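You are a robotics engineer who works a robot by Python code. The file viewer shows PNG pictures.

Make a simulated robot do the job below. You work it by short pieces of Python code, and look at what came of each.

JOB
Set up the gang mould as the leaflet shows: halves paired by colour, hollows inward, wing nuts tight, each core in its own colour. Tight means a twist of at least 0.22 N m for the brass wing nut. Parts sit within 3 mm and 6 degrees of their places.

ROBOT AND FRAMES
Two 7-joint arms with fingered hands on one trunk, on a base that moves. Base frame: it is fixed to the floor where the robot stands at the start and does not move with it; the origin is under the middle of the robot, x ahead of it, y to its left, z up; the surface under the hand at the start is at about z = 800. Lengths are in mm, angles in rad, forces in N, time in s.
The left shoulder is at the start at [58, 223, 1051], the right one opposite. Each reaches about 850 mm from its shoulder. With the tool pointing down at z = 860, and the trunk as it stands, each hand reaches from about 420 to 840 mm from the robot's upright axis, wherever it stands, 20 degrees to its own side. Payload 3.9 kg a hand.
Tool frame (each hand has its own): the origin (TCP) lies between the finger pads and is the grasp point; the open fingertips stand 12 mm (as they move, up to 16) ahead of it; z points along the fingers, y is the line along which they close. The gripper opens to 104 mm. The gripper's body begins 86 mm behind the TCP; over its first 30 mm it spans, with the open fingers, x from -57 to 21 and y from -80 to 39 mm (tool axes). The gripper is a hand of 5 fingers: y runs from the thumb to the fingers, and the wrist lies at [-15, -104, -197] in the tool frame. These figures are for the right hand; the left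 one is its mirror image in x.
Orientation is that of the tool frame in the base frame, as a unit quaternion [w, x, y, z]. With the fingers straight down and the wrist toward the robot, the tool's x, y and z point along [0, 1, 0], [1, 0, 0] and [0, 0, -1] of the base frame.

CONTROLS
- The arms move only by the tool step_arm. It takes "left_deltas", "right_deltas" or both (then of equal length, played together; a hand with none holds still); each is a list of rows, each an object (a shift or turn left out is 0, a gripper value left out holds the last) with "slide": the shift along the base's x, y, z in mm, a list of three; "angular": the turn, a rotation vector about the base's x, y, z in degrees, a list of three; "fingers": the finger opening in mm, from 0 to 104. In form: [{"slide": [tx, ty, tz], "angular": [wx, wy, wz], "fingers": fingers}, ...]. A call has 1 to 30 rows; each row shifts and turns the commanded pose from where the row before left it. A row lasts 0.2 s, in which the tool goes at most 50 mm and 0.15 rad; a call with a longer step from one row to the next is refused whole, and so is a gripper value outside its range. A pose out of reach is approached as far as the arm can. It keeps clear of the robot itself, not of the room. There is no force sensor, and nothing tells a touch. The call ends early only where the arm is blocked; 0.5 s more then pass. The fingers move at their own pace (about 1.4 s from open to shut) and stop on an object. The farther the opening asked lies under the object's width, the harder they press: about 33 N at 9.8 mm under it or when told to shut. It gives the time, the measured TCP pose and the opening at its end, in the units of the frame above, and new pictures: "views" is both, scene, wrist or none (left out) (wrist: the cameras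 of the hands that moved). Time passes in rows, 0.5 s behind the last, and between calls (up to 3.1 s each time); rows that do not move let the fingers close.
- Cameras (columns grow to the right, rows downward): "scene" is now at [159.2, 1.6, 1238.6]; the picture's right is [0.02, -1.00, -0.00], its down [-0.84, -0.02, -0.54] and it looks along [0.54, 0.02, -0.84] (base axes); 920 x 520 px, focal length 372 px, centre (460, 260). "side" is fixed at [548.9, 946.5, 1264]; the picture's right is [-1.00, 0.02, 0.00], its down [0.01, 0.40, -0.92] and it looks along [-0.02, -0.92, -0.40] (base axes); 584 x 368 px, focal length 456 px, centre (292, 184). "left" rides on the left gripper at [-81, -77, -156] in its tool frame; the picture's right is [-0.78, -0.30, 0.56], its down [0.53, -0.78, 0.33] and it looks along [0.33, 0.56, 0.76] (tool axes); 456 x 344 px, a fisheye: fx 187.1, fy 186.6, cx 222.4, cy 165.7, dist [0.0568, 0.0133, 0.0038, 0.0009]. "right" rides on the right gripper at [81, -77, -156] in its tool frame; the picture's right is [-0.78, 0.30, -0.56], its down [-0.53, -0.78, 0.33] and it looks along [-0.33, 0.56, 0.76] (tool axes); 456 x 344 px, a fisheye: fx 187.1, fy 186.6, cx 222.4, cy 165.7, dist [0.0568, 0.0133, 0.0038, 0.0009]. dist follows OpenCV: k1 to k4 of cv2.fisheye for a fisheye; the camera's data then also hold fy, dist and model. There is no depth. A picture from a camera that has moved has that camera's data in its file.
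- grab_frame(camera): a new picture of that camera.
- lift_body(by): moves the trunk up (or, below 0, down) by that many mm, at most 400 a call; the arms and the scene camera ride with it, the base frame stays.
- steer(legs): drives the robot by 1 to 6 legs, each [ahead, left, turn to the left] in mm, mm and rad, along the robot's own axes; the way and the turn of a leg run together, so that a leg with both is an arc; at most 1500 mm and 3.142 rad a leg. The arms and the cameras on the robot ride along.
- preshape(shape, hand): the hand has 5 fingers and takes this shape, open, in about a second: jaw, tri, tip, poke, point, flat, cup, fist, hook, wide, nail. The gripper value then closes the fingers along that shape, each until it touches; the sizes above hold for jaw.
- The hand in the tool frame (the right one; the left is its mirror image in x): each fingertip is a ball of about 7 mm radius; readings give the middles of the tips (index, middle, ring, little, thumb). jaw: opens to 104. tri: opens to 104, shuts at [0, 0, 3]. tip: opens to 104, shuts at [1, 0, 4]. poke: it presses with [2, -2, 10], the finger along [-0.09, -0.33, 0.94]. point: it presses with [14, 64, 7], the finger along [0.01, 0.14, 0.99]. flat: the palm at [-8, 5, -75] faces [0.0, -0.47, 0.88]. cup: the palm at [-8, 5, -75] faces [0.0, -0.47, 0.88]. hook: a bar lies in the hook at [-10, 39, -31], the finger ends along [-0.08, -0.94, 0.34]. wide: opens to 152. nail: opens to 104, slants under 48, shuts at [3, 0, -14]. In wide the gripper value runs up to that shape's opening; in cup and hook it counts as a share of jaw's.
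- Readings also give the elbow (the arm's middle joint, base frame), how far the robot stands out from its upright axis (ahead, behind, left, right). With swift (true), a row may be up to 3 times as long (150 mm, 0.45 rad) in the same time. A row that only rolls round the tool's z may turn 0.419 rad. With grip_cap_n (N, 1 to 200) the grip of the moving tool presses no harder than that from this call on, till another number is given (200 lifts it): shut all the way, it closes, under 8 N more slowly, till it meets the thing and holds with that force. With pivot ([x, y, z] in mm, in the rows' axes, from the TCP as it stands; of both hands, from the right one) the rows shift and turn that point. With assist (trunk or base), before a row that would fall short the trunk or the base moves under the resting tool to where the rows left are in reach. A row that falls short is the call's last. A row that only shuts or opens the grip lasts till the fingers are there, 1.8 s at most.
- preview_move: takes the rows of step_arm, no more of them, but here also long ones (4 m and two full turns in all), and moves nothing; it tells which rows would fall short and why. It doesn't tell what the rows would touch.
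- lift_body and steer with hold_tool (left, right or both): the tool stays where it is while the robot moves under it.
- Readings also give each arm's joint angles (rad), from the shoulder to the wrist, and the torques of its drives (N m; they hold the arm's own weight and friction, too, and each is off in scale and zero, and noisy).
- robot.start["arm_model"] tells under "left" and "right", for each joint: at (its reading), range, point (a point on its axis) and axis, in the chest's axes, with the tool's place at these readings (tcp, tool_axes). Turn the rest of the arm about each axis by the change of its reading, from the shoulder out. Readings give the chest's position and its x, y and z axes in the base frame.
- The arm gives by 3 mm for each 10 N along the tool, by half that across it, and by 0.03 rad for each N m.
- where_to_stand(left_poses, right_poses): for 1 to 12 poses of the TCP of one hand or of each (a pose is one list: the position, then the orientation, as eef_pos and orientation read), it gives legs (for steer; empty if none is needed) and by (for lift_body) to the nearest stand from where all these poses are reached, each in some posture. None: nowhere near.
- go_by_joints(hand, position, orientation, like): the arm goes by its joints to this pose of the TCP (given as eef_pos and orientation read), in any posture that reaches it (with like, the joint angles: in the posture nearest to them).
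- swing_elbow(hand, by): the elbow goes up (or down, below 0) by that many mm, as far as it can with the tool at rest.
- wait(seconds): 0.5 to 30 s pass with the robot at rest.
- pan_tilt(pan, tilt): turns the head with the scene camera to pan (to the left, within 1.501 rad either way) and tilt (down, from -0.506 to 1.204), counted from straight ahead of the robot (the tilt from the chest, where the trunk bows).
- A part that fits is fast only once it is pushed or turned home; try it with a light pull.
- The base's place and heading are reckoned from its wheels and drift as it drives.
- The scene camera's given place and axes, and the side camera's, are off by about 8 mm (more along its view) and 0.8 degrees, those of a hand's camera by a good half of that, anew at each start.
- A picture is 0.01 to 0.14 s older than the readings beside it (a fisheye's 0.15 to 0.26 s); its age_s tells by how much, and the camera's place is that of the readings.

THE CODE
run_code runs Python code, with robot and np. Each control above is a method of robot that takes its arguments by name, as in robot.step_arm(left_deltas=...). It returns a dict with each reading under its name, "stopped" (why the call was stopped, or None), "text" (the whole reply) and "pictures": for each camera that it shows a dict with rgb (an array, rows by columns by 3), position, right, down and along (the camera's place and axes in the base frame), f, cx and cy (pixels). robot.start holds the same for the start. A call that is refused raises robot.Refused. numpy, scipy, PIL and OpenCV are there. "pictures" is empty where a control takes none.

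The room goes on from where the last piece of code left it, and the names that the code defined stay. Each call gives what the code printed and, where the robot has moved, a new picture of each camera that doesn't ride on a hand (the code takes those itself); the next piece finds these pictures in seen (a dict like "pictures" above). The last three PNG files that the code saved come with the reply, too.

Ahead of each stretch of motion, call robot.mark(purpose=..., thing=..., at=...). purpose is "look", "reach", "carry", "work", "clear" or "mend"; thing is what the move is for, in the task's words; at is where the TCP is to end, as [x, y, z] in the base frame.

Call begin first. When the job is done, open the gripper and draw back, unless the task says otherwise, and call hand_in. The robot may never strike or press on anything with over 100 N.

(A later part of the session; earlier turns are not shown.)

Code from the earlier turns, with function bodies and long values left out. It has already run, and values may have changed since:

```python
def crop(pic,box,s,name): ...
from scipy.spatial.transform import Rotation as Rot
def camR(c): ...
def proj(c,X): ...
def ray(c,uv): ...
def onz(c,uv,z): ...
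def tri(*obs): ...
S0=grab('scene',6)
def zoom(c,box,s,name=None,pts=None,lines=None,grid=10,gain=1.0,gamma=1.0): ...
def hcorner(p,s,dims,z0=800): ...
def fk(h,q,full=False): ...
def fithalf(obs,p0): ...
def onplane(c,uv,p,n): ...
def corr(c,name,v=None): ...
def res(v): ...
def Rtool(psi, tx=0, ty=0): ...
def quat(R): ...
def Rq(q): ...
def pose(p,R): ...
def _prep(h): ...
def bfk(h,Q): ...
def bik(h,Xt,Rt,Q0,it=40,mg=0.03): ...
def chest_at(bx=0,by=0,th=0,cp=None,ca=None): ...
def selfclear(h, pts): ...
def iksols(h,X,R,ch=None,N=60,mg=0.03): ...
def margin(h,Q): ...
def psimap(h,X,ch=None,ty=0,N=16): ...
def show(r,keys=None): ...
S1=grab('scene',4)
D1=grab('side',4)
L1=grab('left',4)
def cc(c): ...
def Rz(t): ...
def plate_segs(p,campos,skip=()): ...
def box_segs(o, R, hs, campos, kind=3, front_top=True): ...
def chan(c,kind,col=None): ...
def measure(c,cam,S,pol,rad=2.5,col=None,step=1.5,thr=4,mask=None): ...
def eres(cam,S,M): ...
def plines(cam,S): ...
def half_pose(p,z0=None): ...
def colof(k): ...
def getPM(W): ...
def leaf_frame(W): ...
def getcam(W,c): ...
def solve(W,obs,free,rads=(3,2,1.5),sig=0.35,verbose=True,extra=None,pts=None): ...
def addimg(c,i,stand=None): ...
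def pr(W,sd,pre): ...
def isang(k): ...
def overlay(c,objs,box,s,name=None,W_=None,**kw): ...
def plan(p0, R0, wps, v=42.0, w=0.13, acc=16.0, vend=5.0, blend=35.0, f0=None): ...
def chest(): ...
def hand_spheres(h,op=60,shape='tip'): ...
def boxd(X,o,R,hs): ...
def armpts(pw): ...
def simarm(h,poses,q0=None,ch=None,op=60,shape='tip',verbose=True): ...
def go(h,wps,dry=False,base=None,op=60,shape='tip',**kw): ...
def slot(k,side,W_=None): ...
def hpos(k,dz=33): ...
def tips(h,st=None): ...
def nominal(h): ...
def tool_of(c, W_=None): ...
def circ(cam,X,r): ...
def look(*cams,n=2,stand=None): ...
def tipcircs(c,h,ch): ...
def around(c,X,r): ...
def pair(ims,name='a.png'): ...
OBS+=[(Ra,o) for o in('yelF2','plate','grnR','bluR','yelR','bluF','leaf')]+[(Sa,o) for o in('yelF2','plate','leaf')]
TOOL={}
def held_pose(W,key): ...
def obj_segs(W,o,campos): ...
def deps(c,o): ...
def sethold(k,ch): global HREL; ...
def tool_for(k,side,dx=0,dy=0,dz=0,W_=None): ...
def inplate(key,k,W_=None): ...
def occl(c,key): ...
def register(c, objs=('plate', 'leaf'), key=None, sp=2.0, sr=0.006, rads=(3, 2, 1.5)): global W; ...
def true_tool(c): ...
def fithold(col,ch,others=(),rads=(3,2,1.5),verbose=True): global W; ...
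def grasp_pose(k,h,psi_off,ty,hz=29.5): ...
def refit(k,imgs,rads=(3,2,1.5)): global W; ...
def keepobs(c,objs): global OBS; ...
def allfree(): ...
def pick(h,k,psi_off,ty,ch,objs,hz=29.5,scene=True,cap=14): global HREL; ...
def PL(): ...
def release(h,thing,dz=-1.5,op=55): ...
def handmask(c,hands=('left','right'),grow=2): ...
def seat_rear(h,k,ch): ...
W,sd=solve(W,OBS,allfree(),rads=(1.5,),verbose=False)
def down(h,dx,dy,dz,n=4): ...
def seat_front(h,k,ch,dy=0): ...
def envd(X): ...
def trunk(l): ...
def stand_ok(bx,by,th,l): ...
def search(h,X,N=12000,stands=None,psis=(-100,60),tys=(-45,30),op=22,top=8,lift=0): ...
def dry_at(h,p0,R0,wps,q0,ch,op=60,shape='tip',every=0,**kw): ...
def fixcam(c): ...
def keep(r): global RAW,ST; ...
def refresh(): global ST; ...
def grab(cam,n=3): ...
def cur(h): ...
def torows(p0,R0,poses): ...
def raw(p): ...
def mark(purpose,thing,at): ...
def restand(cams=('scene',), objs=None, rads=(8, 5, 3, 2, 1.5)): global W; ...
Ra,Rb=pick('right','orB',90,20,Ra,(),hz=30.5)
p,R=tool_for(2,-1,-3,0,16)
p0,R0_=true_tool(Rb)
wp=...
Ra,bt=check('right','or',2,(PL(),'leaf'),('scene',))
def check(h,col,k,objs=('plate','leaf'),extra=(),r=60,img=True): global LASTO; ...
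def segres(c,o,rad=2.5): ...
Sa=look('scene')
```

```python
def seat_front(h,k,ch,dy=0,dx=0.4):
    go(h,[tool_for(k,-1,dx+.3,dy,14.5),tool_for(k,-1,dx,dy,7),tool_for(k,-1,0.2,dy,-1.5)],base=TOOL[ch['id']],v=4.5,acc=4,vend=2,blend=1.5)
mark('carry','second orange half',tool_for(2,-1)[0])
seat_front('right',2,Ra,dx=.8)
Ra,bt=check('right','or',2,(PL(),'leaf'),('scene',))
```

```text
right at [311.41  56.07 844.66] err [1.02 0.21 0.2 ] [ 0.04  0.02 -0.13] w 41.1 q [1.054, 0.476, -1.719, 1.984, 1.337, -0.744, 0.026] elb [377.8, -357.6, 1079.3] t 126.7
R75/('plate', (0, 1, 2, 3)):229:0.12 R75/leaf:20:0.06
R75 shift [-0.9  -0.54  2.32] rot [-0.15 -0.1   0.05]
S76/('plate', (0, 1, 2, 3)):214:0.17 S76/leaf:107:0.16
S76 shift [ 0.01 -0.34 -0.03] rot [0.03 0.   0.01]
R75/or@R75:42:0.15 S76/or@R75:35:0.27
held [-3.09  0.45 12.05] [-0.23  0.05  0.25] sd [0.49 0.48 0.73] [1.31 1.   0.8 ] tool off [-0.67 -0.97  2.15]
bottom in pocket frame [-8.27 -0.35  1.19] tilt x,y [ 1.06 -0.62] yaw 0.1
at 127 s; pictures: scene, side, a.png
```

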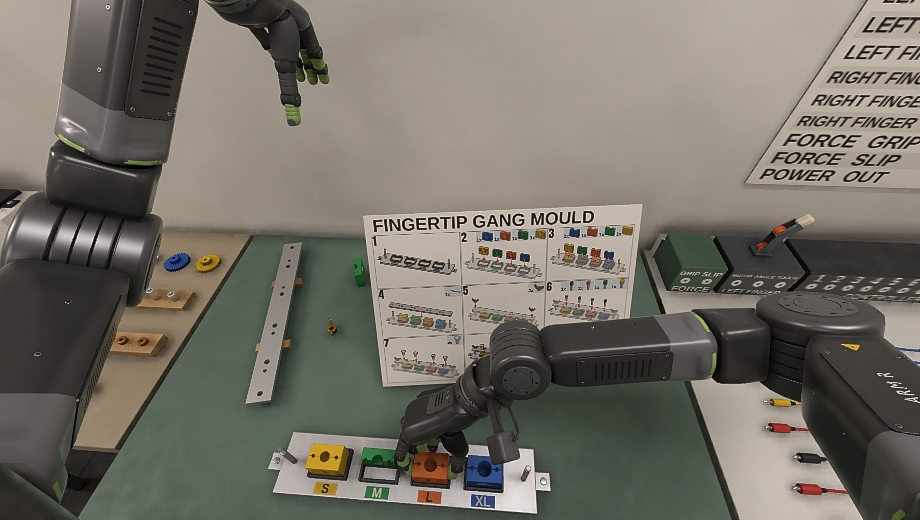

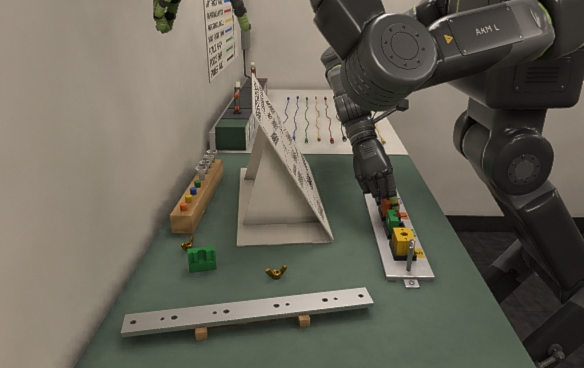

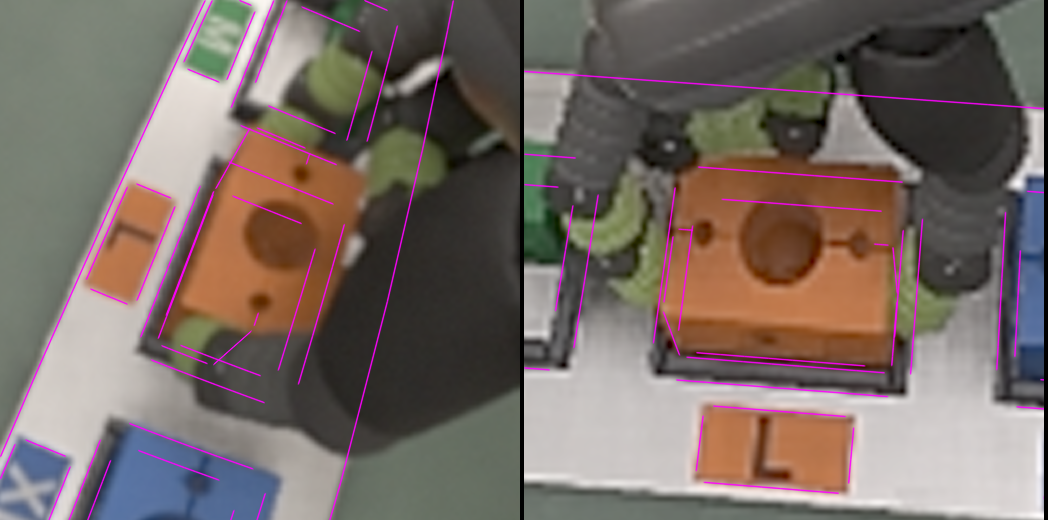

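```python
def release(h,thing,dz=-1.5,op=55):
    p0,R0_=cur(h)
    if dz: keep(robot.step_arm(**{h+'_deltas':[{'slide':[0,0,dz]}]}))
    mark('clear',thing,p0+[0,0,50]);keep(robot.step_arm(**{h+'_deltas':[{'fingers':op}]}));return cur(h)
def go2(L,Rr,bl=None,br=None,kl={},kr={},**sk):
    pl=cur('left') if bl is None else bl;pr_=cur('right') if br is None else br
    a=torows(*pl,plan(*pl,L,**kl));b=torows(*pr_,plan(*pr_,Rr,**kr));n=max(len(a),len(b));a+=[{}]*(n-len(a));b+=[{}]*(n-len(b))
    z={'slide':[0.,0.,0.]};a=[x or z for x in a];b=[x or z for x in b]
    for i in range(0,n,30):
        r=keep(robot.step_arm(left_deltas=a[i:i+30],right_deltas=b[i:i+30],**sk))
        if r['stopped'] or 'short' in r['text']: print('!!',r['text']);return r
    for h,w in(('left',L),('right',Rr)): print(h,cur(h)[0],'err',cur(h)[0]-w[-1][0],'q',ST[h+'_joint angles'],'elb',ST[h+'_elbow'])
p0,R0_=release('right','second orange half',-0.8,54)
gL,RL=grasp_pose('grnL','left',-90,-22)
mark('reach','second green half',gL)
keep(robot.preshape(shape='tip',hand='left'))
wl=[(gL+[-25,45,190],Rtool(10,0,-18),63),(gL+[-5,10,85],RL),(gL+[0,0,32],RL)]
go('left',wl+[(gL,RL)],dry=True,f0=98)
go2(wl,[(p0+[0,0,68],R0_),((340,-100,935),Rtool(80,0,15)),((420,-240,950),Rtool(70,0,10))],br=(p0,R0_),kl=dict(f0=98))
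La,Sa=look('left','scene');print(ST['left_fingertips'])
register(Sa,(PL(),'leaf'));register(La,('leaf','grnL'));refit('grnL',(La,Sa))
overlay(La,['grnL','leaf','plate'],(0,0,456,344),2.6,'a.png',grid=0,gamma=.7,lines=tipcircs(La,'left',La))
```

```text
sim: rows 13 max err 0.0 end q [ 0.51  0.46 -0.36  1.39  0.57 -1.01  0.59] elbow [280. 362. 979.] {('hand', 'leaf'): (27, 9, 3), ('hand', 'table'): (22, 12, 9)}
every row is in reach
left [695.97 239.73 869.64] err [-0.28  0.68  1.13] q [0.585, 0.564, -0.489, 1.461, 0.635, -1.035, 0.717] elb [289.9, 391.1, 1002.9]
right [ 419.95 -241.9   948.35] err [-0.05 -1.9  -1.65] q [1.21, 1.379, -1.478, 2.098, 1.911, -0.909, -0.661] elb [196.8, -541.7, 1202.6]
[[0.2, 37.6, 4.0], [9.6, -3.8, -46.9], [24.7, -7.2, -54.4], [36.0, -7.4, -61.4], [0.7, -38.7, 2.6]]
S78/('plate', (0, 1, 2, 3)):236:0.18 S78/leaf:109:0.18
S78 shift [ 0.01 -0.47  0.04] rot [ 0.04 -0.01  0.01]
L77/leaf:0:0.00 L77/grnL:37:0.19
L77 shift [ 0.86 -0.5   0.4 ] rot [-0.11 -0.12  0.04]
L77/grnL:37:0.13 S78/grnL:30:0.23
grnL_x=695.81(0.42), grnL_y=238.09(0.27), grnL_t=101.90(0.80)
moved [-0.11 -0.18 -0.95]
at 134 s; pictures: scene, side, a.png
```

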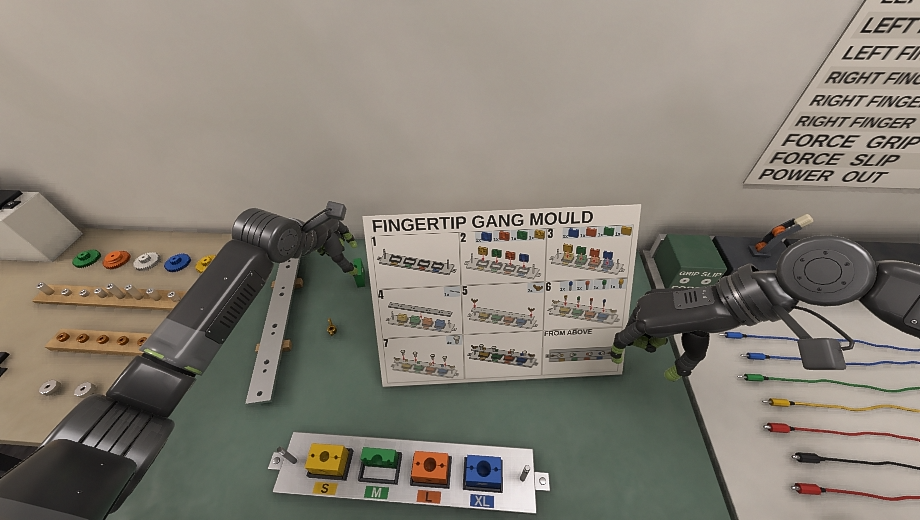

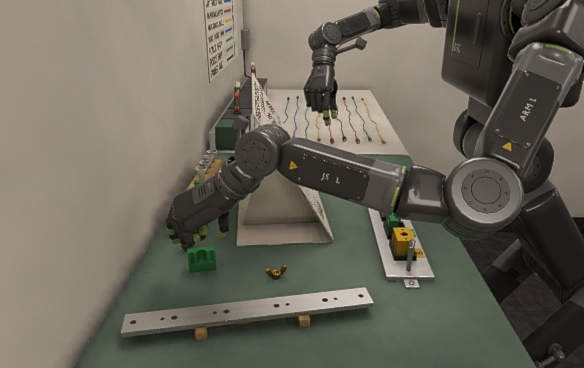

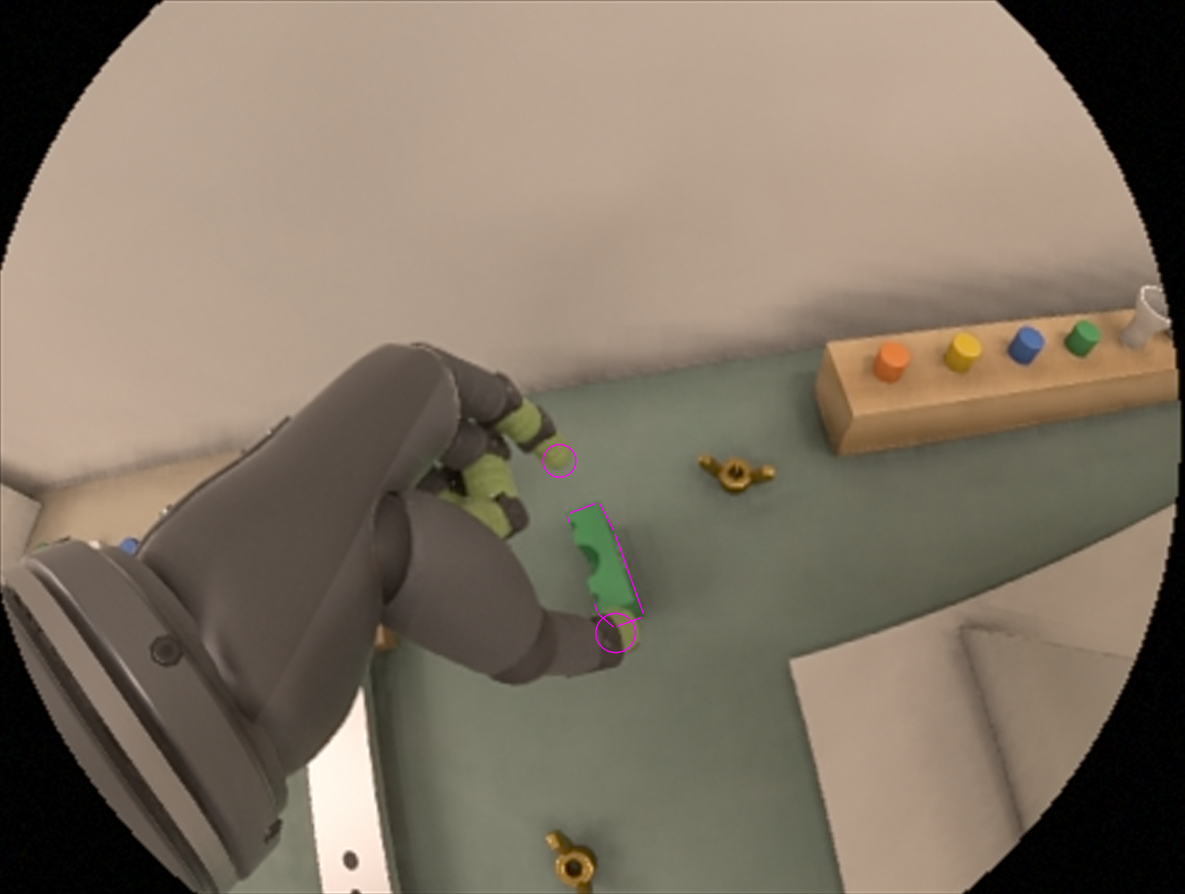

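```python
L77=La;keepobs(La,('grnL',));keepobs(Sa,(PL(),'leaf','grnL'))
fr=[k for k in W if k.startswith(('c_left','grnL_','iL0_','iL1_','iL68_','iL77_'))]
W,sd=solve(W,[x for x in OBS if x[0]['name']=='left' or x[1]=='grnL'],fr,rads=(2.5,1.5));pr(W,sd,('c_left','grnL'))
pair([zoom(La,(190,150,270,265),6,grid=10,gamma=.6,lines=tipcircs(La,'left',La))],'b.png')
register(La,('grnL',))
La,Lb=pick('left','grnL',-90,-22,La,(),hz=30.5)
L79=La
```

```text
S1/grnL:29:0.23 L0/plate:141:0.09 L0/leaf:58:0.09 L0/grnL:26:0.31 L1/plate:310:0.14 L1/leaf:71:0.07 L1/grnL:20:0.17 L1/bluF:20:0.50 D1/grnL:58:0.12 S67/grnL:34:0.21 L68/leaf:37:0.07 L68/grnL:19:0.38 L68/orB:19:0.16 L77/grnL:37:0.16 S78/grnL:30:0.20
grnL_x=695.74(0.30), grnL_y=238.02(0.27), grnL_t=102.05(0.59), c_left0=0.46(0.65), c_left1=-3.21(0.74), c_left2=5.65(1.19), c_left3=0.20(0.14), c_left4=-0.10(0.14), c_left5=0.22(0.10)
L77/grnL:37:0.13
L77 shift [ 0.72 -0.58  0.37] rot [-0.13 -0.1   0.01]
left at [694.89 239.48 839.19] err [-1.2   0.69  1.69] [-0.11  0.13  0.23] w 65.5 q [0.562, 0.557, -0.517, 1.398, 0.648, -0.948, 0.695] elb [283.4, 387.2, 999.6] t 134.7
L79/grnL:56:0.19
L79 shift [ 0.73 -0.65  1.39] rot [-0.16 -0.12 -0.02]
grasp error [-0.1  -0.46  3.13]
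before closing [ 6.14 -0.29 15.66]
width 40.4 [[0.2, 26.3, 3.7], [9.4, -4.0, -52.1], [24.8, -6.5, -60.7], [36.6, -8.1, -65.8], [-0.2, -30.9, 3.2]]

L80 shift [0. 0. 0.] rot [0. 0. 0.]
L80/grn@L80:37:0.13
held [ 6.14 -0.62 15.74] [-0.1  -1.53 -0.49] sd [0.65 0.78 0.9 ] [1.7  1.3  1.34] tool off [0. 0. 0.]
at 136 s; pictures: scene, side, b.png, a.png
```

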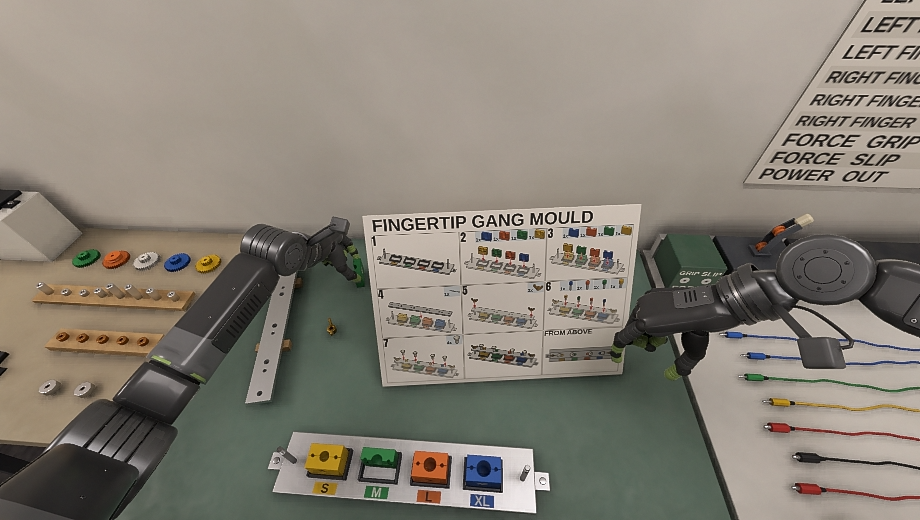

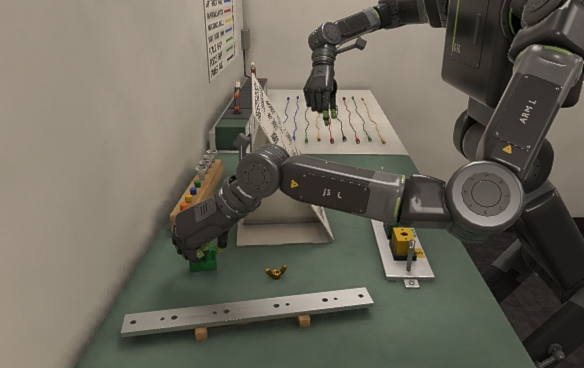

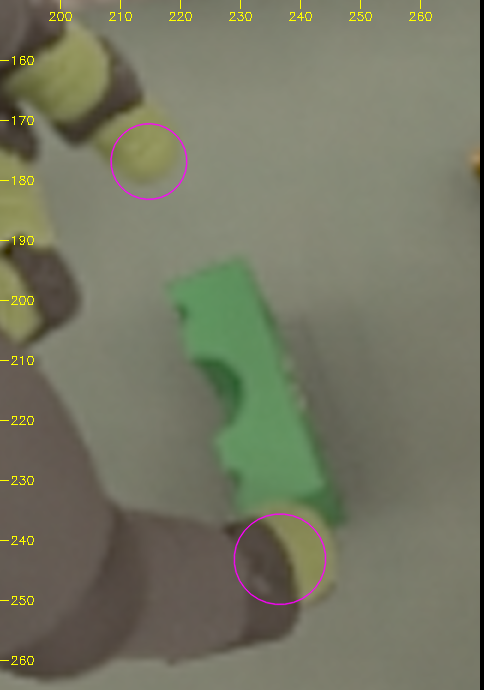

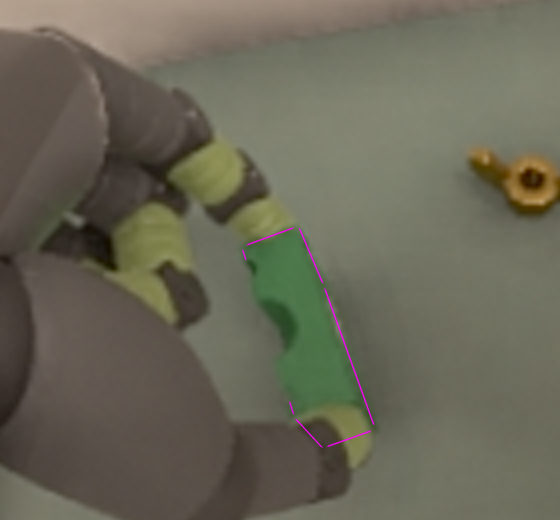

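```python
p,R=tool_for(1,-1,-3,0,16);p0,R0_=true_tool(Lb)
mark('carry','second green half',tool_for(1,-1)[0])
wp=[(p0+[0,3,48],R0_),((530,290,915),Rtool(-15,0,-22)),((340,255,940),Rtool(-70,0,-22)),(p+[-22,15,52],R),(p+[-4,0,8],R),(p,R)]
ps=plan(p0,R0_,wp);o=simarm('left',ps)
assert max(x[1] for x in o)<1
go('left',wp,base=(p0,R0_),blend=35)
La,bt=check('left','grn',1,(PL(),'leaf'),('scene',))
```

```text
sim: rows 24 max err 0.0 end q [ 0.29  0.8  -0.68  2.11  1.51 -1.48 -0.6 ] elbow [ 200.  448. 1007.] {('hand', 'leaf'): (28, 1, 3), ('hand', 'table'): (42, 0, 12)}
left at [308.67 132.31 864.46] err [-2.26  0.44 -1.7 ] [-0.03  0.18 -0.35] w 39.8 q [0.281, 0.792, -0.677, 2.114, 1.501, -1.482, -0.597] elb [200.5, 448.1, 1009.2] t 141.2
L81/('plate', (0, 1, 2, 3)):210:0.14 L81/leaf:27:0.11
L81 shift [-1.27 -0.42  2.55] rot [ 0.03  0.03 -0.07]
S82/('plate', (0, 1, 2, 3)):209:0.17 S82/leaf:108:0.16
S82 shift [ 0.1  -0.33  0.11] rot [0.03 0.01 0.02]
L81/grn@L81:42:0.28 S82/grn@L81:33:0.58
held [ 7.95 -0.67 15.5 ] [ 0.33 -1.37 -0.05] sd [0.47 0.58 0.81] [1.49 0.92 0.73] tool off [-1.47 -0.34  2.51]
bottom in pocket frame [-13.37   0.11  16.3 ] tilt x,y [ 0.37 -0.42] yaw 0.0
at 141 s; pictures: scene, side, a.png
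```

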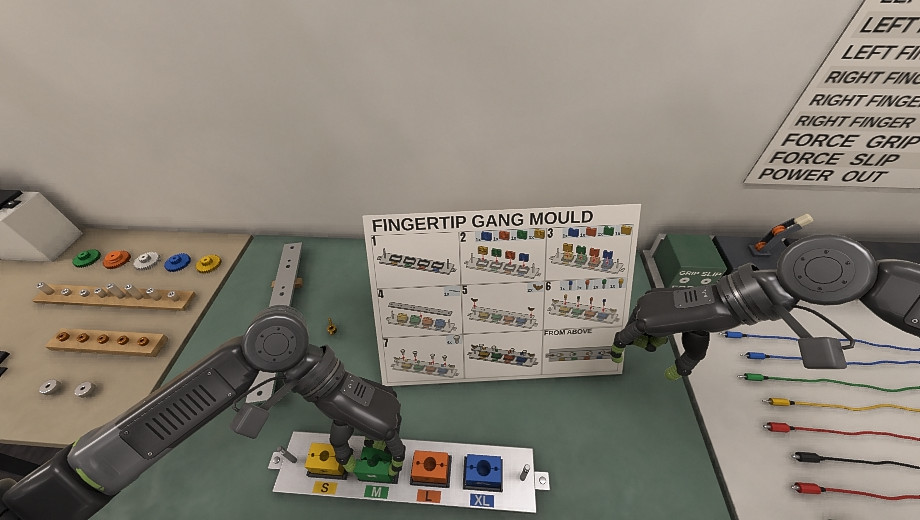

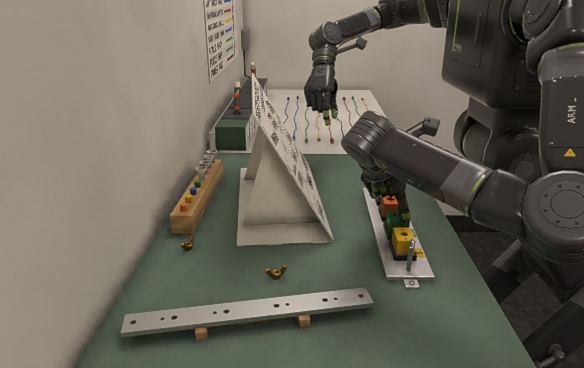

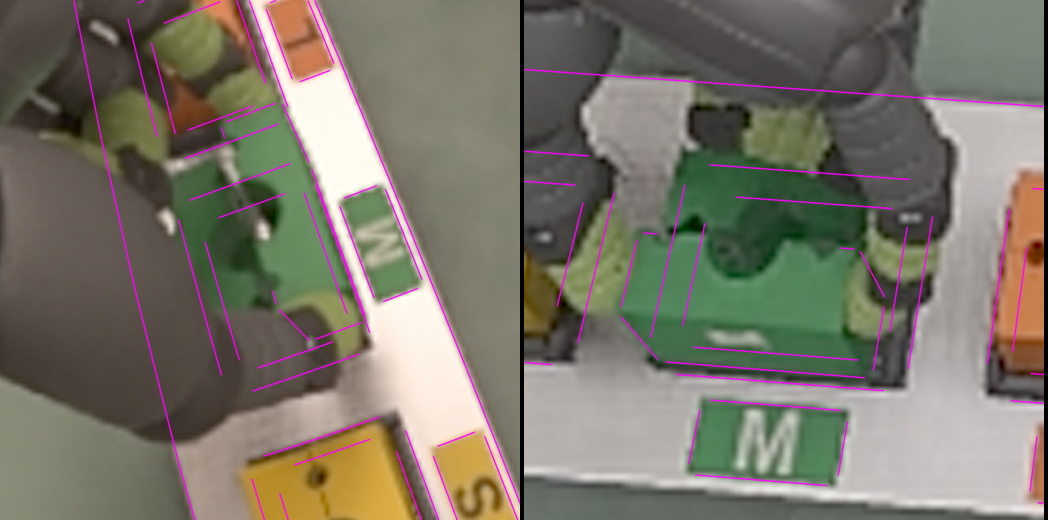

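```python
keepobs(La,(PL(),'leaf'))
seat_front('left',1,La,dx=.7)
La,bt=check('left','grn',1,(PL(),'leaf'),('scene',))
```

```text
left at [314.12 131.91 848.26] err [ 1.8   0.05 -0.9 ] [-0.02  0.12  0.12] w 39.9 q [0.271, 0.777, -0.691, 2.059, 1.484, -1.463, -0.649] elb [196.0, 441.8, 1004.1] t 142.6
L83/('plate', (0, 1, 2, 3)):209:0.13 L83/leaf:27:0.15
L83 shift [-0.72 -0.52  1.46] rot [-0.04 -0.01  0.  ]
S84/('plate', (0, 1, 2, 3)):209:0.17 S84/leaf:108:0.17
S84 shift [ 0.15 -0.45  0.09] rot [0.03 0.02 0.02]
L83/grn@L83:38:0.27 S84/grn@L83:31:0.23
held [ 7.3  -0.89 15.37] [ 0.22 -2.25  0.41] sd [0.49 0.64 0.8 ] [1.53 1.02 0.78] tool off [-0.71 -0.64  1.52]
bottom in pocket frame [-7.18 -0.39 -0.51] tilt x,y [-0.78  0.16] yaw 0.6
at 143 s; pictures: scene, side, a.png
```

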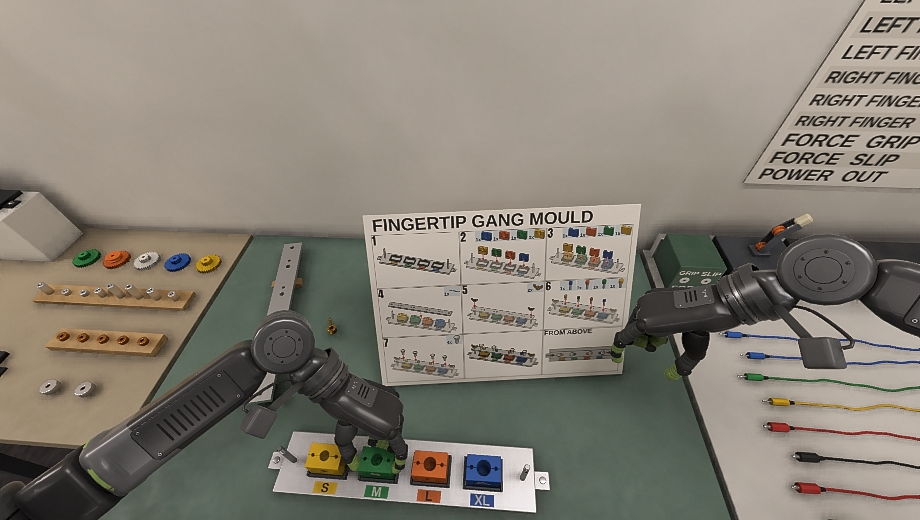

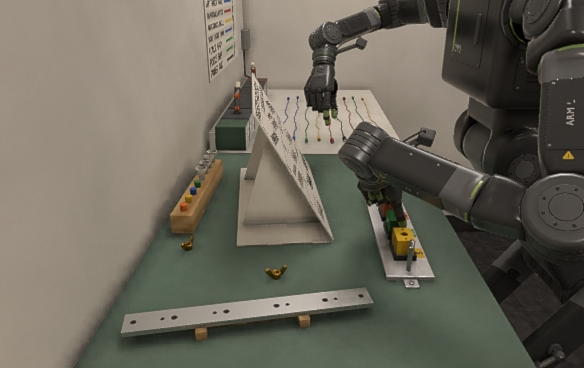

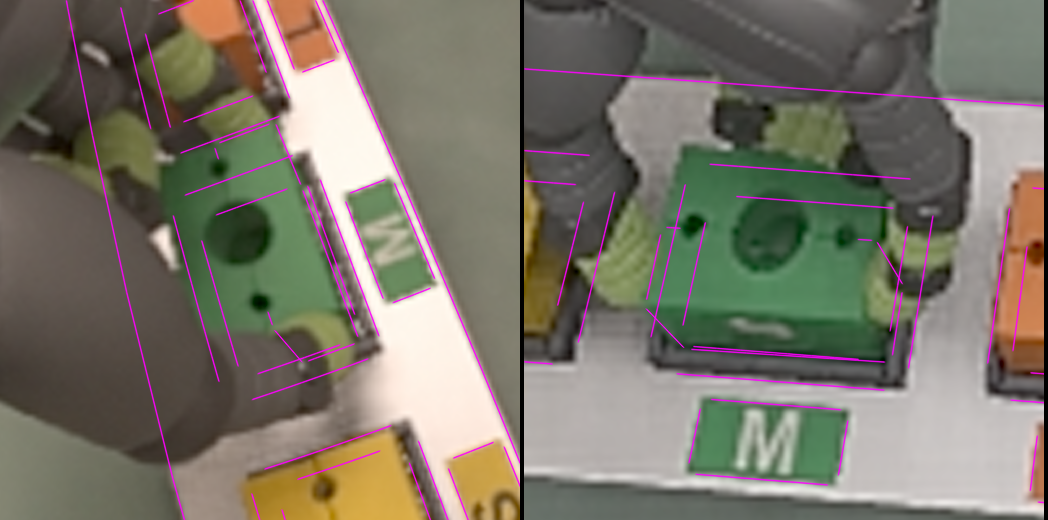

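```python
keepobs(La,(PL(),'leaf'))
p0,R0_=release('left','second green half',0,54)
W.update(B_x=598.,B_y=380.,B_z=825.,B_t=np.radians(9.2),BL=188.,BW=18.,BT=8.,Be=172.5,Bs=17.,Br0=4.7,Br1=5.,Br2=3.)
def ring(o,R,r,kind,n=12):
    a=np.linspace(0,2*np.pi,n+1);P_=o+(r*1.023*np.stack([np.cos(a),np.sin(a),0*a],1))@R.T
    return [[P_[i],P_[i+1]] for i in range(n)],[((o-(P_[i]+P_[i+1])/2)/r,kind) for i in range(n)]
def bar_holes(W):
    p=W['p_pitch'];return [(s*W['Be'],W['Br0']) for s in(-1,1)]+[(s*k*p,W['Br1']) for s in(-1,1) for k in(.5,1.5)]+[(s*(k*p+W['Bs']),W['Br2']) for s in(-1,1) for k in(.5,1.5)]
def bar_segs(W,o,R,campos,outline=True,holes=None):
    # bar frame: X along the bar, origin in the middle of the top face
    S=[];pol=[];c=R.T@(campos-o)
    for i,(x,r) in enumerate(bar_holes(W)):
        if holes is None or i in holes: a,b=ring(o+R@[x,0,0],R,r,-1);S+=a;pol+=b
    if outline:
        L,Wd=W['BL'],W['BW']
        for s in(-1,1):
            if c[1]*s<Wd:
                for x0,x1 in((-L+2,-L/2),(-L/2,0),(0,L/2),(L/2,L-2)):S.append([o+R@[x0,s*Wd,0],o+R@[x1,s*Wd,0]]);pol.append((R@[0,-s,0],1))
            if c[0]*s<L: S.append([o+R@[s*L,-Wd+2,0],o+R@[s*L,Wd-2,0]]);pol.append((R@[-s,0,0],1))
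    return np.array(S),pol
def bar_pose(W,pre='B'): return np.array([W[pre+'_x'],W[pre+'_y'],W[pre+'_z']]),Rz(W[pre+'_t'])@Rot.from_euler('xy',[W.get(pre+'_a',0),W.get(pre+'_b',0)]).as_matrix()
_os2=obj_segs
def obj_segs(W,o,campos):
    if o=='bar': return bar_segs(W,*bar_pose(W),campos)
    if o=='barH': return bar_segs(W,*bar_pose(W,'BH'),campos,outline=False)
    return _os2(W,o,campos)
_d2=deps
def deps(c,o):
    d=_d2(c,o);return d+('B',) if o in('bar','barH') else d
byid=lambda i:[c for c,o in OBS if c['id']==i][0]
a=tri((getcam(W,S0),(210.6,254.8)),(getcam(W,D1),(360.8,295.7)))[0];b=onz(getcam(W,D1),(133,322),a[2]);print(a,b,np.linalg.norm(a-b))
W.update(B_x=(a[0]+b[0])/2,B_y=(a[1]+b[1])/2,B_z=a[2],B_t=np.arctan2(b[1]-a[1],b[0]-a[0]),Be=np.linalg.norm(a-b)/2)
ob=[(c,'bar') for c in(S0,S1,D1,byid('S67'),L1,byid('L68'),byid('S78'))]
for c in(L1,):c['mask']=handmask(c)
W,sd=solve(W,ob,['B_x','B_y','B_t','Be','BL','BW'],rads=(3,2));W,sd=solve(W,ob,[k for k in W if k.startswith('B') and k!='BT'],rads=(2,1.5,1.2));pr(W,sd,'B')
overlay(D1,['bar'],(110,275,385,350),5.5,'a.png',grid=0)
for n,uvs in(('L',[(S0,(228.8,304.8)),(D1,(411.3,241.3))]),('R',[(S0,(544,321.7)),(D1,(382.3,167.3))])):
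    X,e=tri(*[(getcam(W,c),u) for c,u in uvs]);print(n,X,e,Rz(W['p_th']).T@(X-[W['p_x'],W['p_y'],W['p_z']]))
```

```text
[427.87 352.59 825.03] [769.07 406.62 825.03] 345.450209136813
S0/bar:242:0.16 S1/bar:216:0.15 D1/bar:296:0.15 S67/bar:236:0.16 L1/bar:193:0.18 L68/bar:177:0.24 S78/bar:168:0.15
S0/bar:243:0.12 S1/bar:216:0.10 D1/bar:296:0.11 S67/bar:237:0.12 L1/bar:191:0.13 L68/bar:177:0.24 S78/bar:170:0.11
B_x=598.22(0.16), B_y=379.69(0.10), B_z=824.70(0.15), B_t=9.10(0.04), BL=186.91(0.33), BW=20.22(0.17), Be=172.66(0.33), Bs=17.19(0.28), Br0=4.18(0.23), Br1=4.41(0.17), Br2=3.02(0.19)
L [329.9  266.86 872.18] [array([ 0.1, -0.1]), array([0.1, 0. ])] [  1.07 173.23  58.99]
R [309.84 -77.92 874.85] [array([-0.,  0.]), array([-0., -0.])] [  -0.01 -172.13   61.67]
at 145 s; pictures: scene, side, a.png
```

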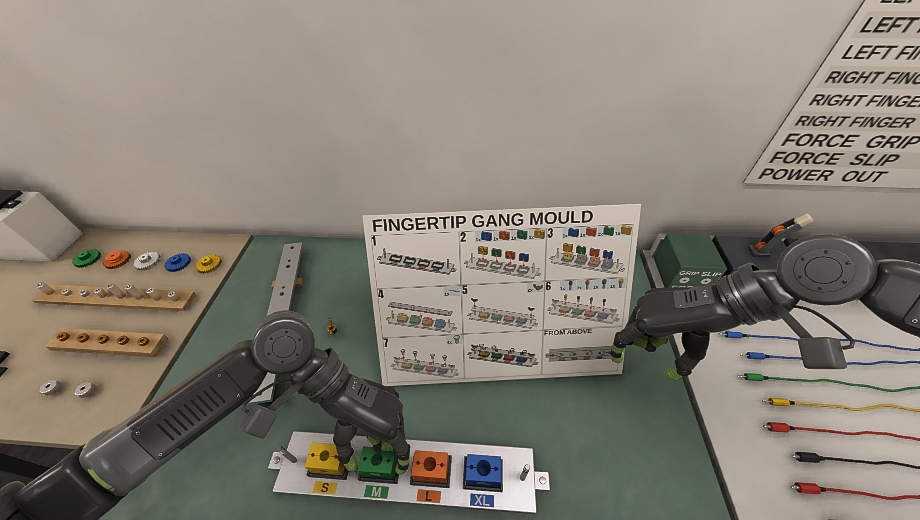

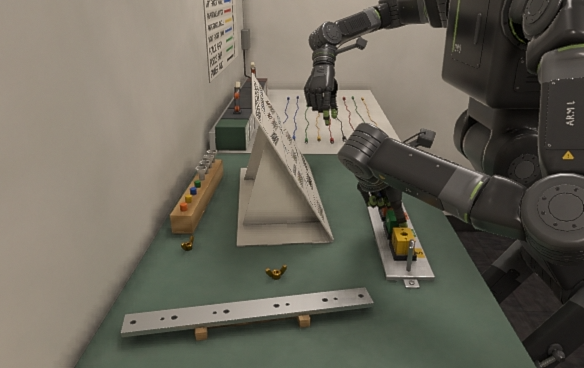

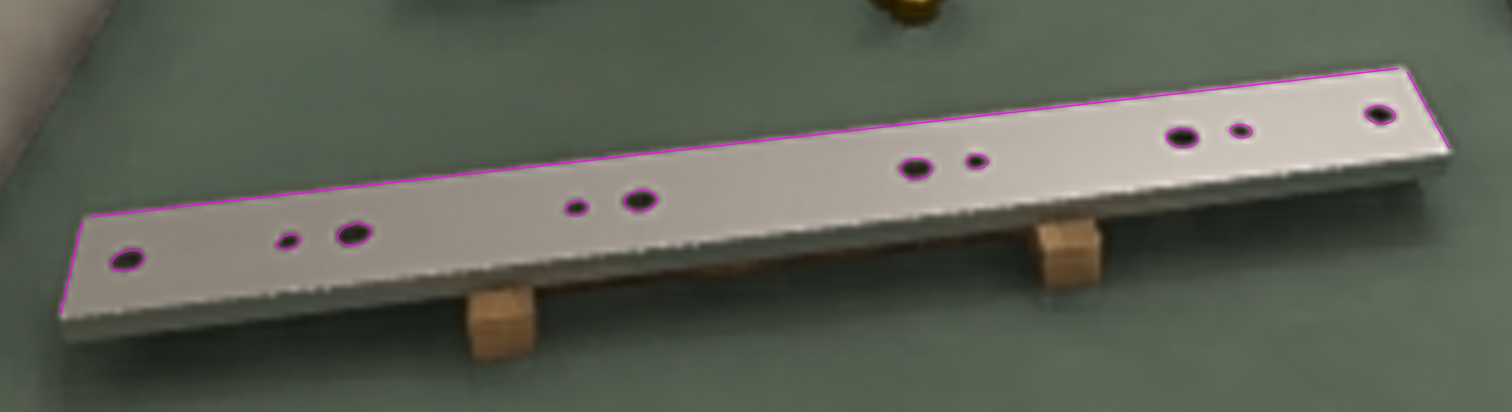

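```python
def segd(A,B,X):
    d=B-A;t=np.clip(((X-A)@d)/(d@d),0,1);return np.linalg.norm(A+t[...,None]*d-X,axis=-1)
PC=np.array([W['p_x'],W['p_y'],W['p_z']]);thp=np.degrees(W['p_th'])
gb=np.array([W['B_x'],W['B_y'],W['B_z']-4+3.3]);Rb_=Rtool(np.degrees(W['B_t'])-90)
w1=[(p0+[0,0,66],R0_),((400,290,940),Rtool(-88,0,-10)),(gb+[-20,0,80],Rb_),(gb+[0,0,35],Rb_)]
w2=[(gb,Rb_),(gb+[0,0,50],Rb_),((430,385,905),Rtool(-88)),((365,310,905),Rtool(-135)),((335,170,905),Rtool(-175)),(PC+[0,0,85],Rtool(thp-180)),(PC+[0,0,47],Rtool(thp-180))]
ps=plan(p0,R0_,w1+w2);o=dry_at('left',p0,R0_,w1+w2,None,chest(),shape='jaw',every=4)
k0=int(np.argmin([np.linalg.norm(x[0]-gb) for x in ps]))
for (p,R,f),(q,e,pw) in list(zip(ps,o))[k0::3]:
    Bp=p+np.linspace(-187,187,15)[:,None]*R[:,0];A,ra=armpts(pw);e=envd(Bp)
    print(p.round(),'bar: leaf %.0f'%(e['leaf'].min()-20),'arm %.0f'%((segd(Bp[0],Bp[-1],A)-ra).min()-10),'min x %.0f'%Bp[:,0].min())
print(go('left',w1+w2,dry=True,base=(p0,R0_),shape='jaw') and '')
```

```text
sim: rows 38 max err 0.0 end q [ 0.7   0.46 -1.16  1.97  1.49 -1.96 -1.73] elbow [ 318.  353. 1005.] {('hand', 'table'): (24, 13, 18)}
   margins [1.24 0.86 1.41 0.35 1.01 0.   1.27] self 107 min elbow bend 0.95
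    [ 0.29  0.79 -0.67  2.08  1.52 -1.49 -0.62] [ 200.  447. 1006.] [ 413.  234. 1038.]
    [ 0.31  1.02 -0.43  2.1   1.73 -1.52 -0.75] [ 188.  497. 1065.] [ 431.  323. 1113.]
    [ 0.4   1.05 -0.35  1.73  1.74 -1.56 -1.09] [ 201.  503. 1082.] [ 492.  428. 1122.]
    [ 0.73  0.8  -0.47  1.09  1.54 -1.57 -1.45] [ 286.  453. 1068.] [ 587.  485. 1077.]
    [ 0.57  0.91 -0.4   1.31  1.61 -1.56 -1.41] [ 243.  478. 1066.] [ 546.  487. 1081.]
    [ 0.09  1.22 -0.18  1.76  1.85 -1.47 -1.47] [ 147.  529. 1116.] [ 445.  475. 1102.]
    [ 0.23  1.13 -0.34  1.89  1.78 -1.71 -1.66] [ 169.  517. 1095.] [ 451.  408. 1102.]
    [ 0.41  0.94 -0.55  2.03  1.68 -1.93 -1.71] [ 213.  481. 1052.] [ 452.  301. 1102.]
    [ 0.67  0.7  -0.94  2.09  1.64 -2.01 -1.71] [ 289.  421. 1033.] [ 441.  169. 1102.]
    [ 0.72  0.46 -1.15  1.99  1.51 -1.98 -1.71] [ 320.  352. 1007.] [ 423.   73. 1067.]
[598. 380. 841.] bar: leaf 183 arm 170 min x 414
[543. 381. 884.] bar: leaf 200 arm 165 min x 357
[433. 382. 904.] bar: leaf 207 arm 172 min x 246
[400. 351. 905.] bar: leaf 125 arm 160 min x 224
[372. 318. 905.] bar: leaf 23 arm 127 min x 229
[354. 260. 905.] bar: leaf 28 arm 87 min x 259
[340. 195. 905.] bar: leaf 93 arm 68 min x 301
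[323. 110. 900.] bar: leaf 132 arm 60 min x 318
[319.  94. 860.] bar: leaf 115 arm 84 min x 309
sim: rows 38 max err 0.0 end q [ 0.7   0.46 -1.16  1.97  1.49 -1.96 -1.73] elbow [ 318.  353. 1005.] {('hand', 'table'): (24, 13, 18)}
every row is in reach
at 145 s; pictures: scene, side
```

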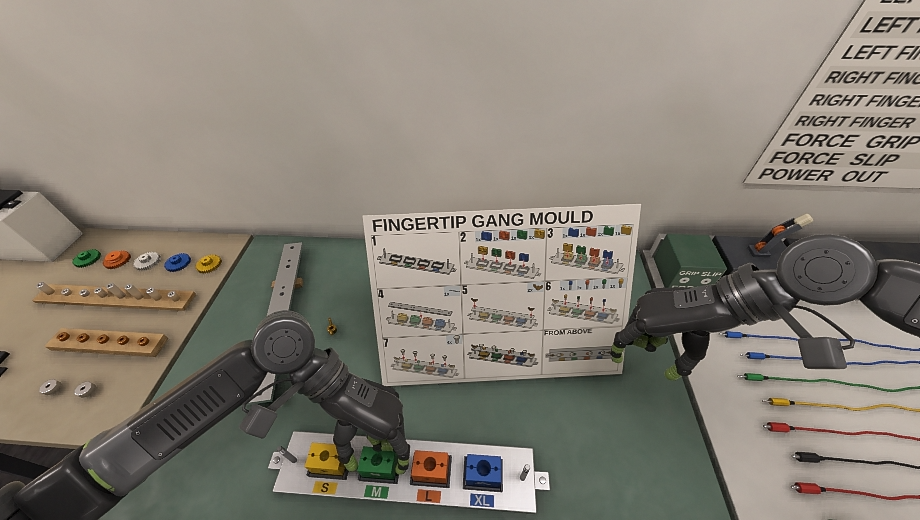

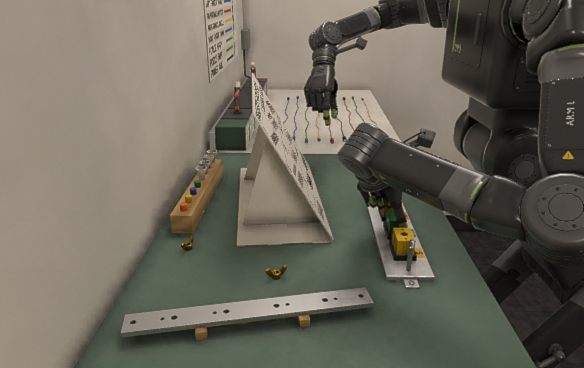

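```python
mark('reach','clamp bar',gb)
go('left',w1,base=(p0,R0_),f0=54,blend=40)
keep(robot.preshape(shape='tri',hand='left'));print(ST['left_fingertips'],ST['left_width'])
La,Sa=look('left','scene');register(Sa,(PL(),'leaf'));register(La,('bar','leaf'))
W2,sd=solve(W,[(La,'bar'),(Sa,'bar')],['B_x','B_y','B_t'],rads=(2,1.5));pr(W2,sd,'B')
pair([overlay(La,['bar','leaf','plate'],(0,0,456,344),2.2,grid=0,gamma=.8),zoom(Sa,(260,425,560,520),2)])
```

```text
left at [598.27 378.77 859.13] err [ 0.05 -0.92  0.12] [ 0.11 -0.28 -0.06] w 53.6 q [0.738, 0.768, -0.478, 1.03, 1.517, -1.536, -1.491] elb [293.1, 444.4, 1066.0] t 149.2
[[-8.4, 58.1, 2.6], [8.9, 52.1, 4.0], [25.0, -7.0, -55.4], [35.7, -8.3, -62.4], [0.3, -59.1, 2.0]] 99.9
S86/('plate', (0, 1, 2, 3)):235:0.16 S86/leaf:108:0.14
S86 shift [ 0.02 -0.42  0.06] rot [0.04 0.01 0.  ]
L85/bar:207:0.10 L85/leaf:22:1.08
L85 shift [ 1.21  0.81 -0.07] rot [-0.19 -0.11  0.11]
L85/bar:206:0.10 S86/bar:192:0.12
B_x=598.18(0.15), B_y=379.62(0.13), B_t=9.07(0.07)
at 150 s; pictures: scene, side, a.png
```

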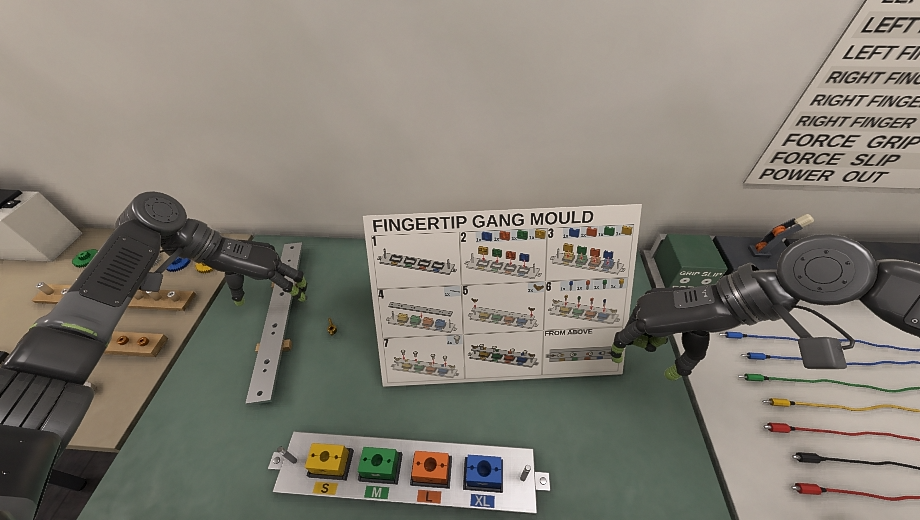

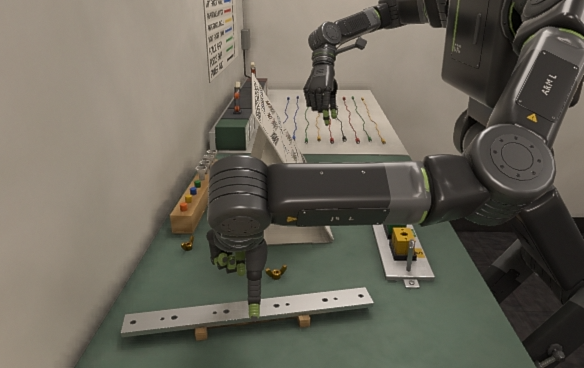

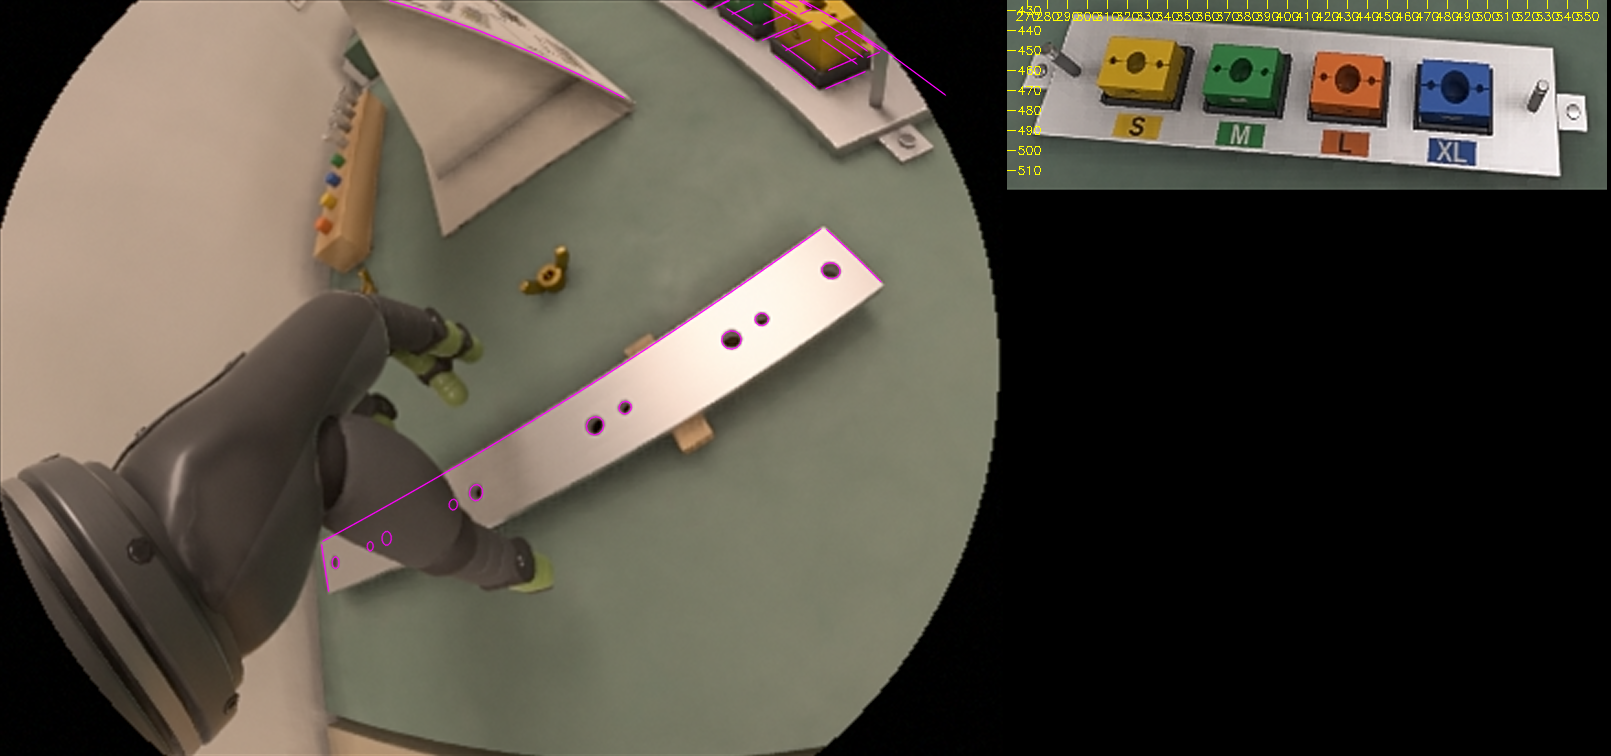

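```python
keepobs(La,('bar',))
gb=np.array([W['B_x'],W['B_y'],W['B_z']-4+2.6])
go('left',[(gb+[0,0,14],Rb_,56),(gb,Rb_)],base=true_tool(La),f0=100,v=7,acc=5,vend=3,blend=4)
La=look('left');register(La,('bar',));p,R=true_tool(La);print('grasp error',p-gb,ST['left_fingertips'])
if abs(p[2]-gb[2])>1.2:
    go('left',[(gb,Rb_)],base=(p,R),v=4,acc=4);La=look('left');register(La,('bar',));p,R=true_tool(La);print('grasp error',p-gb)
keep(robot.step_arm(left_deltas=[{'fingers':20}],grip_cap_n=26));print(ST['left_width'],ST['left_fingertips'],ST['left_joint torques'])
Lb,Sa=look('left','scene');register(Sa,(PL(),'leaf'))
W2,sd=solve(W,[(Sa,'bar')],['B_x','B_y','B_t'],rads=(4,3,2,1.5));pr(W2,sd,'B')
overlay(Lb,['bar'],(100,60,456,300),3.5,'a.png',W_=W2,grid=0,gamma=.8)
```

```text
left at [597.83 378.26 823.25] err [-0.39 -1.44 -0.05] [ 0.05  0.37 -0.02] w 53.6 q [0.724, 0.726, -0.49, 0.939, 1.496, -1.497, -1.564] elb [296.9, 436.6, 1055.4] t 151.8
L87/bar:182:0.11
L87 shift [ 0.46 -0.05  0.42] rot [0.01 0.09 0.1 ]
grasp error [-0.06 -1.3   0.22] [[-8.3, 34.6, 3.9], [9.2, 33.5, 3.6], [25.0, -7.0, -55.4], [35.7, -8.3, -62.4], [-0.3, -34.1, 1.9]]
31.2 [[-8.6, 24.6, 3.4], [10.1, 23.6, 4.0], [25.0, -7.1, -60.5], [36.2, -7.7, -66.0], [0.2, -24.8, 3.3]] [14.46, 7.18, 3.59, 5.48, 0.56, -0.21, 0.2]
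S89/('plate', (0, 1, 2, 3)):236:0.17 S89/leaf:108:0.15
S89 shift [ 0.03 -0.44  0.03] rot [0.04 0.   0.01]
S89/bar:174:0.13
B_x=598.08(0.36), B_y=379.16(0.25), B_t=9.02(0.12)
at 153 s; pictures: scene, side, a.png
```

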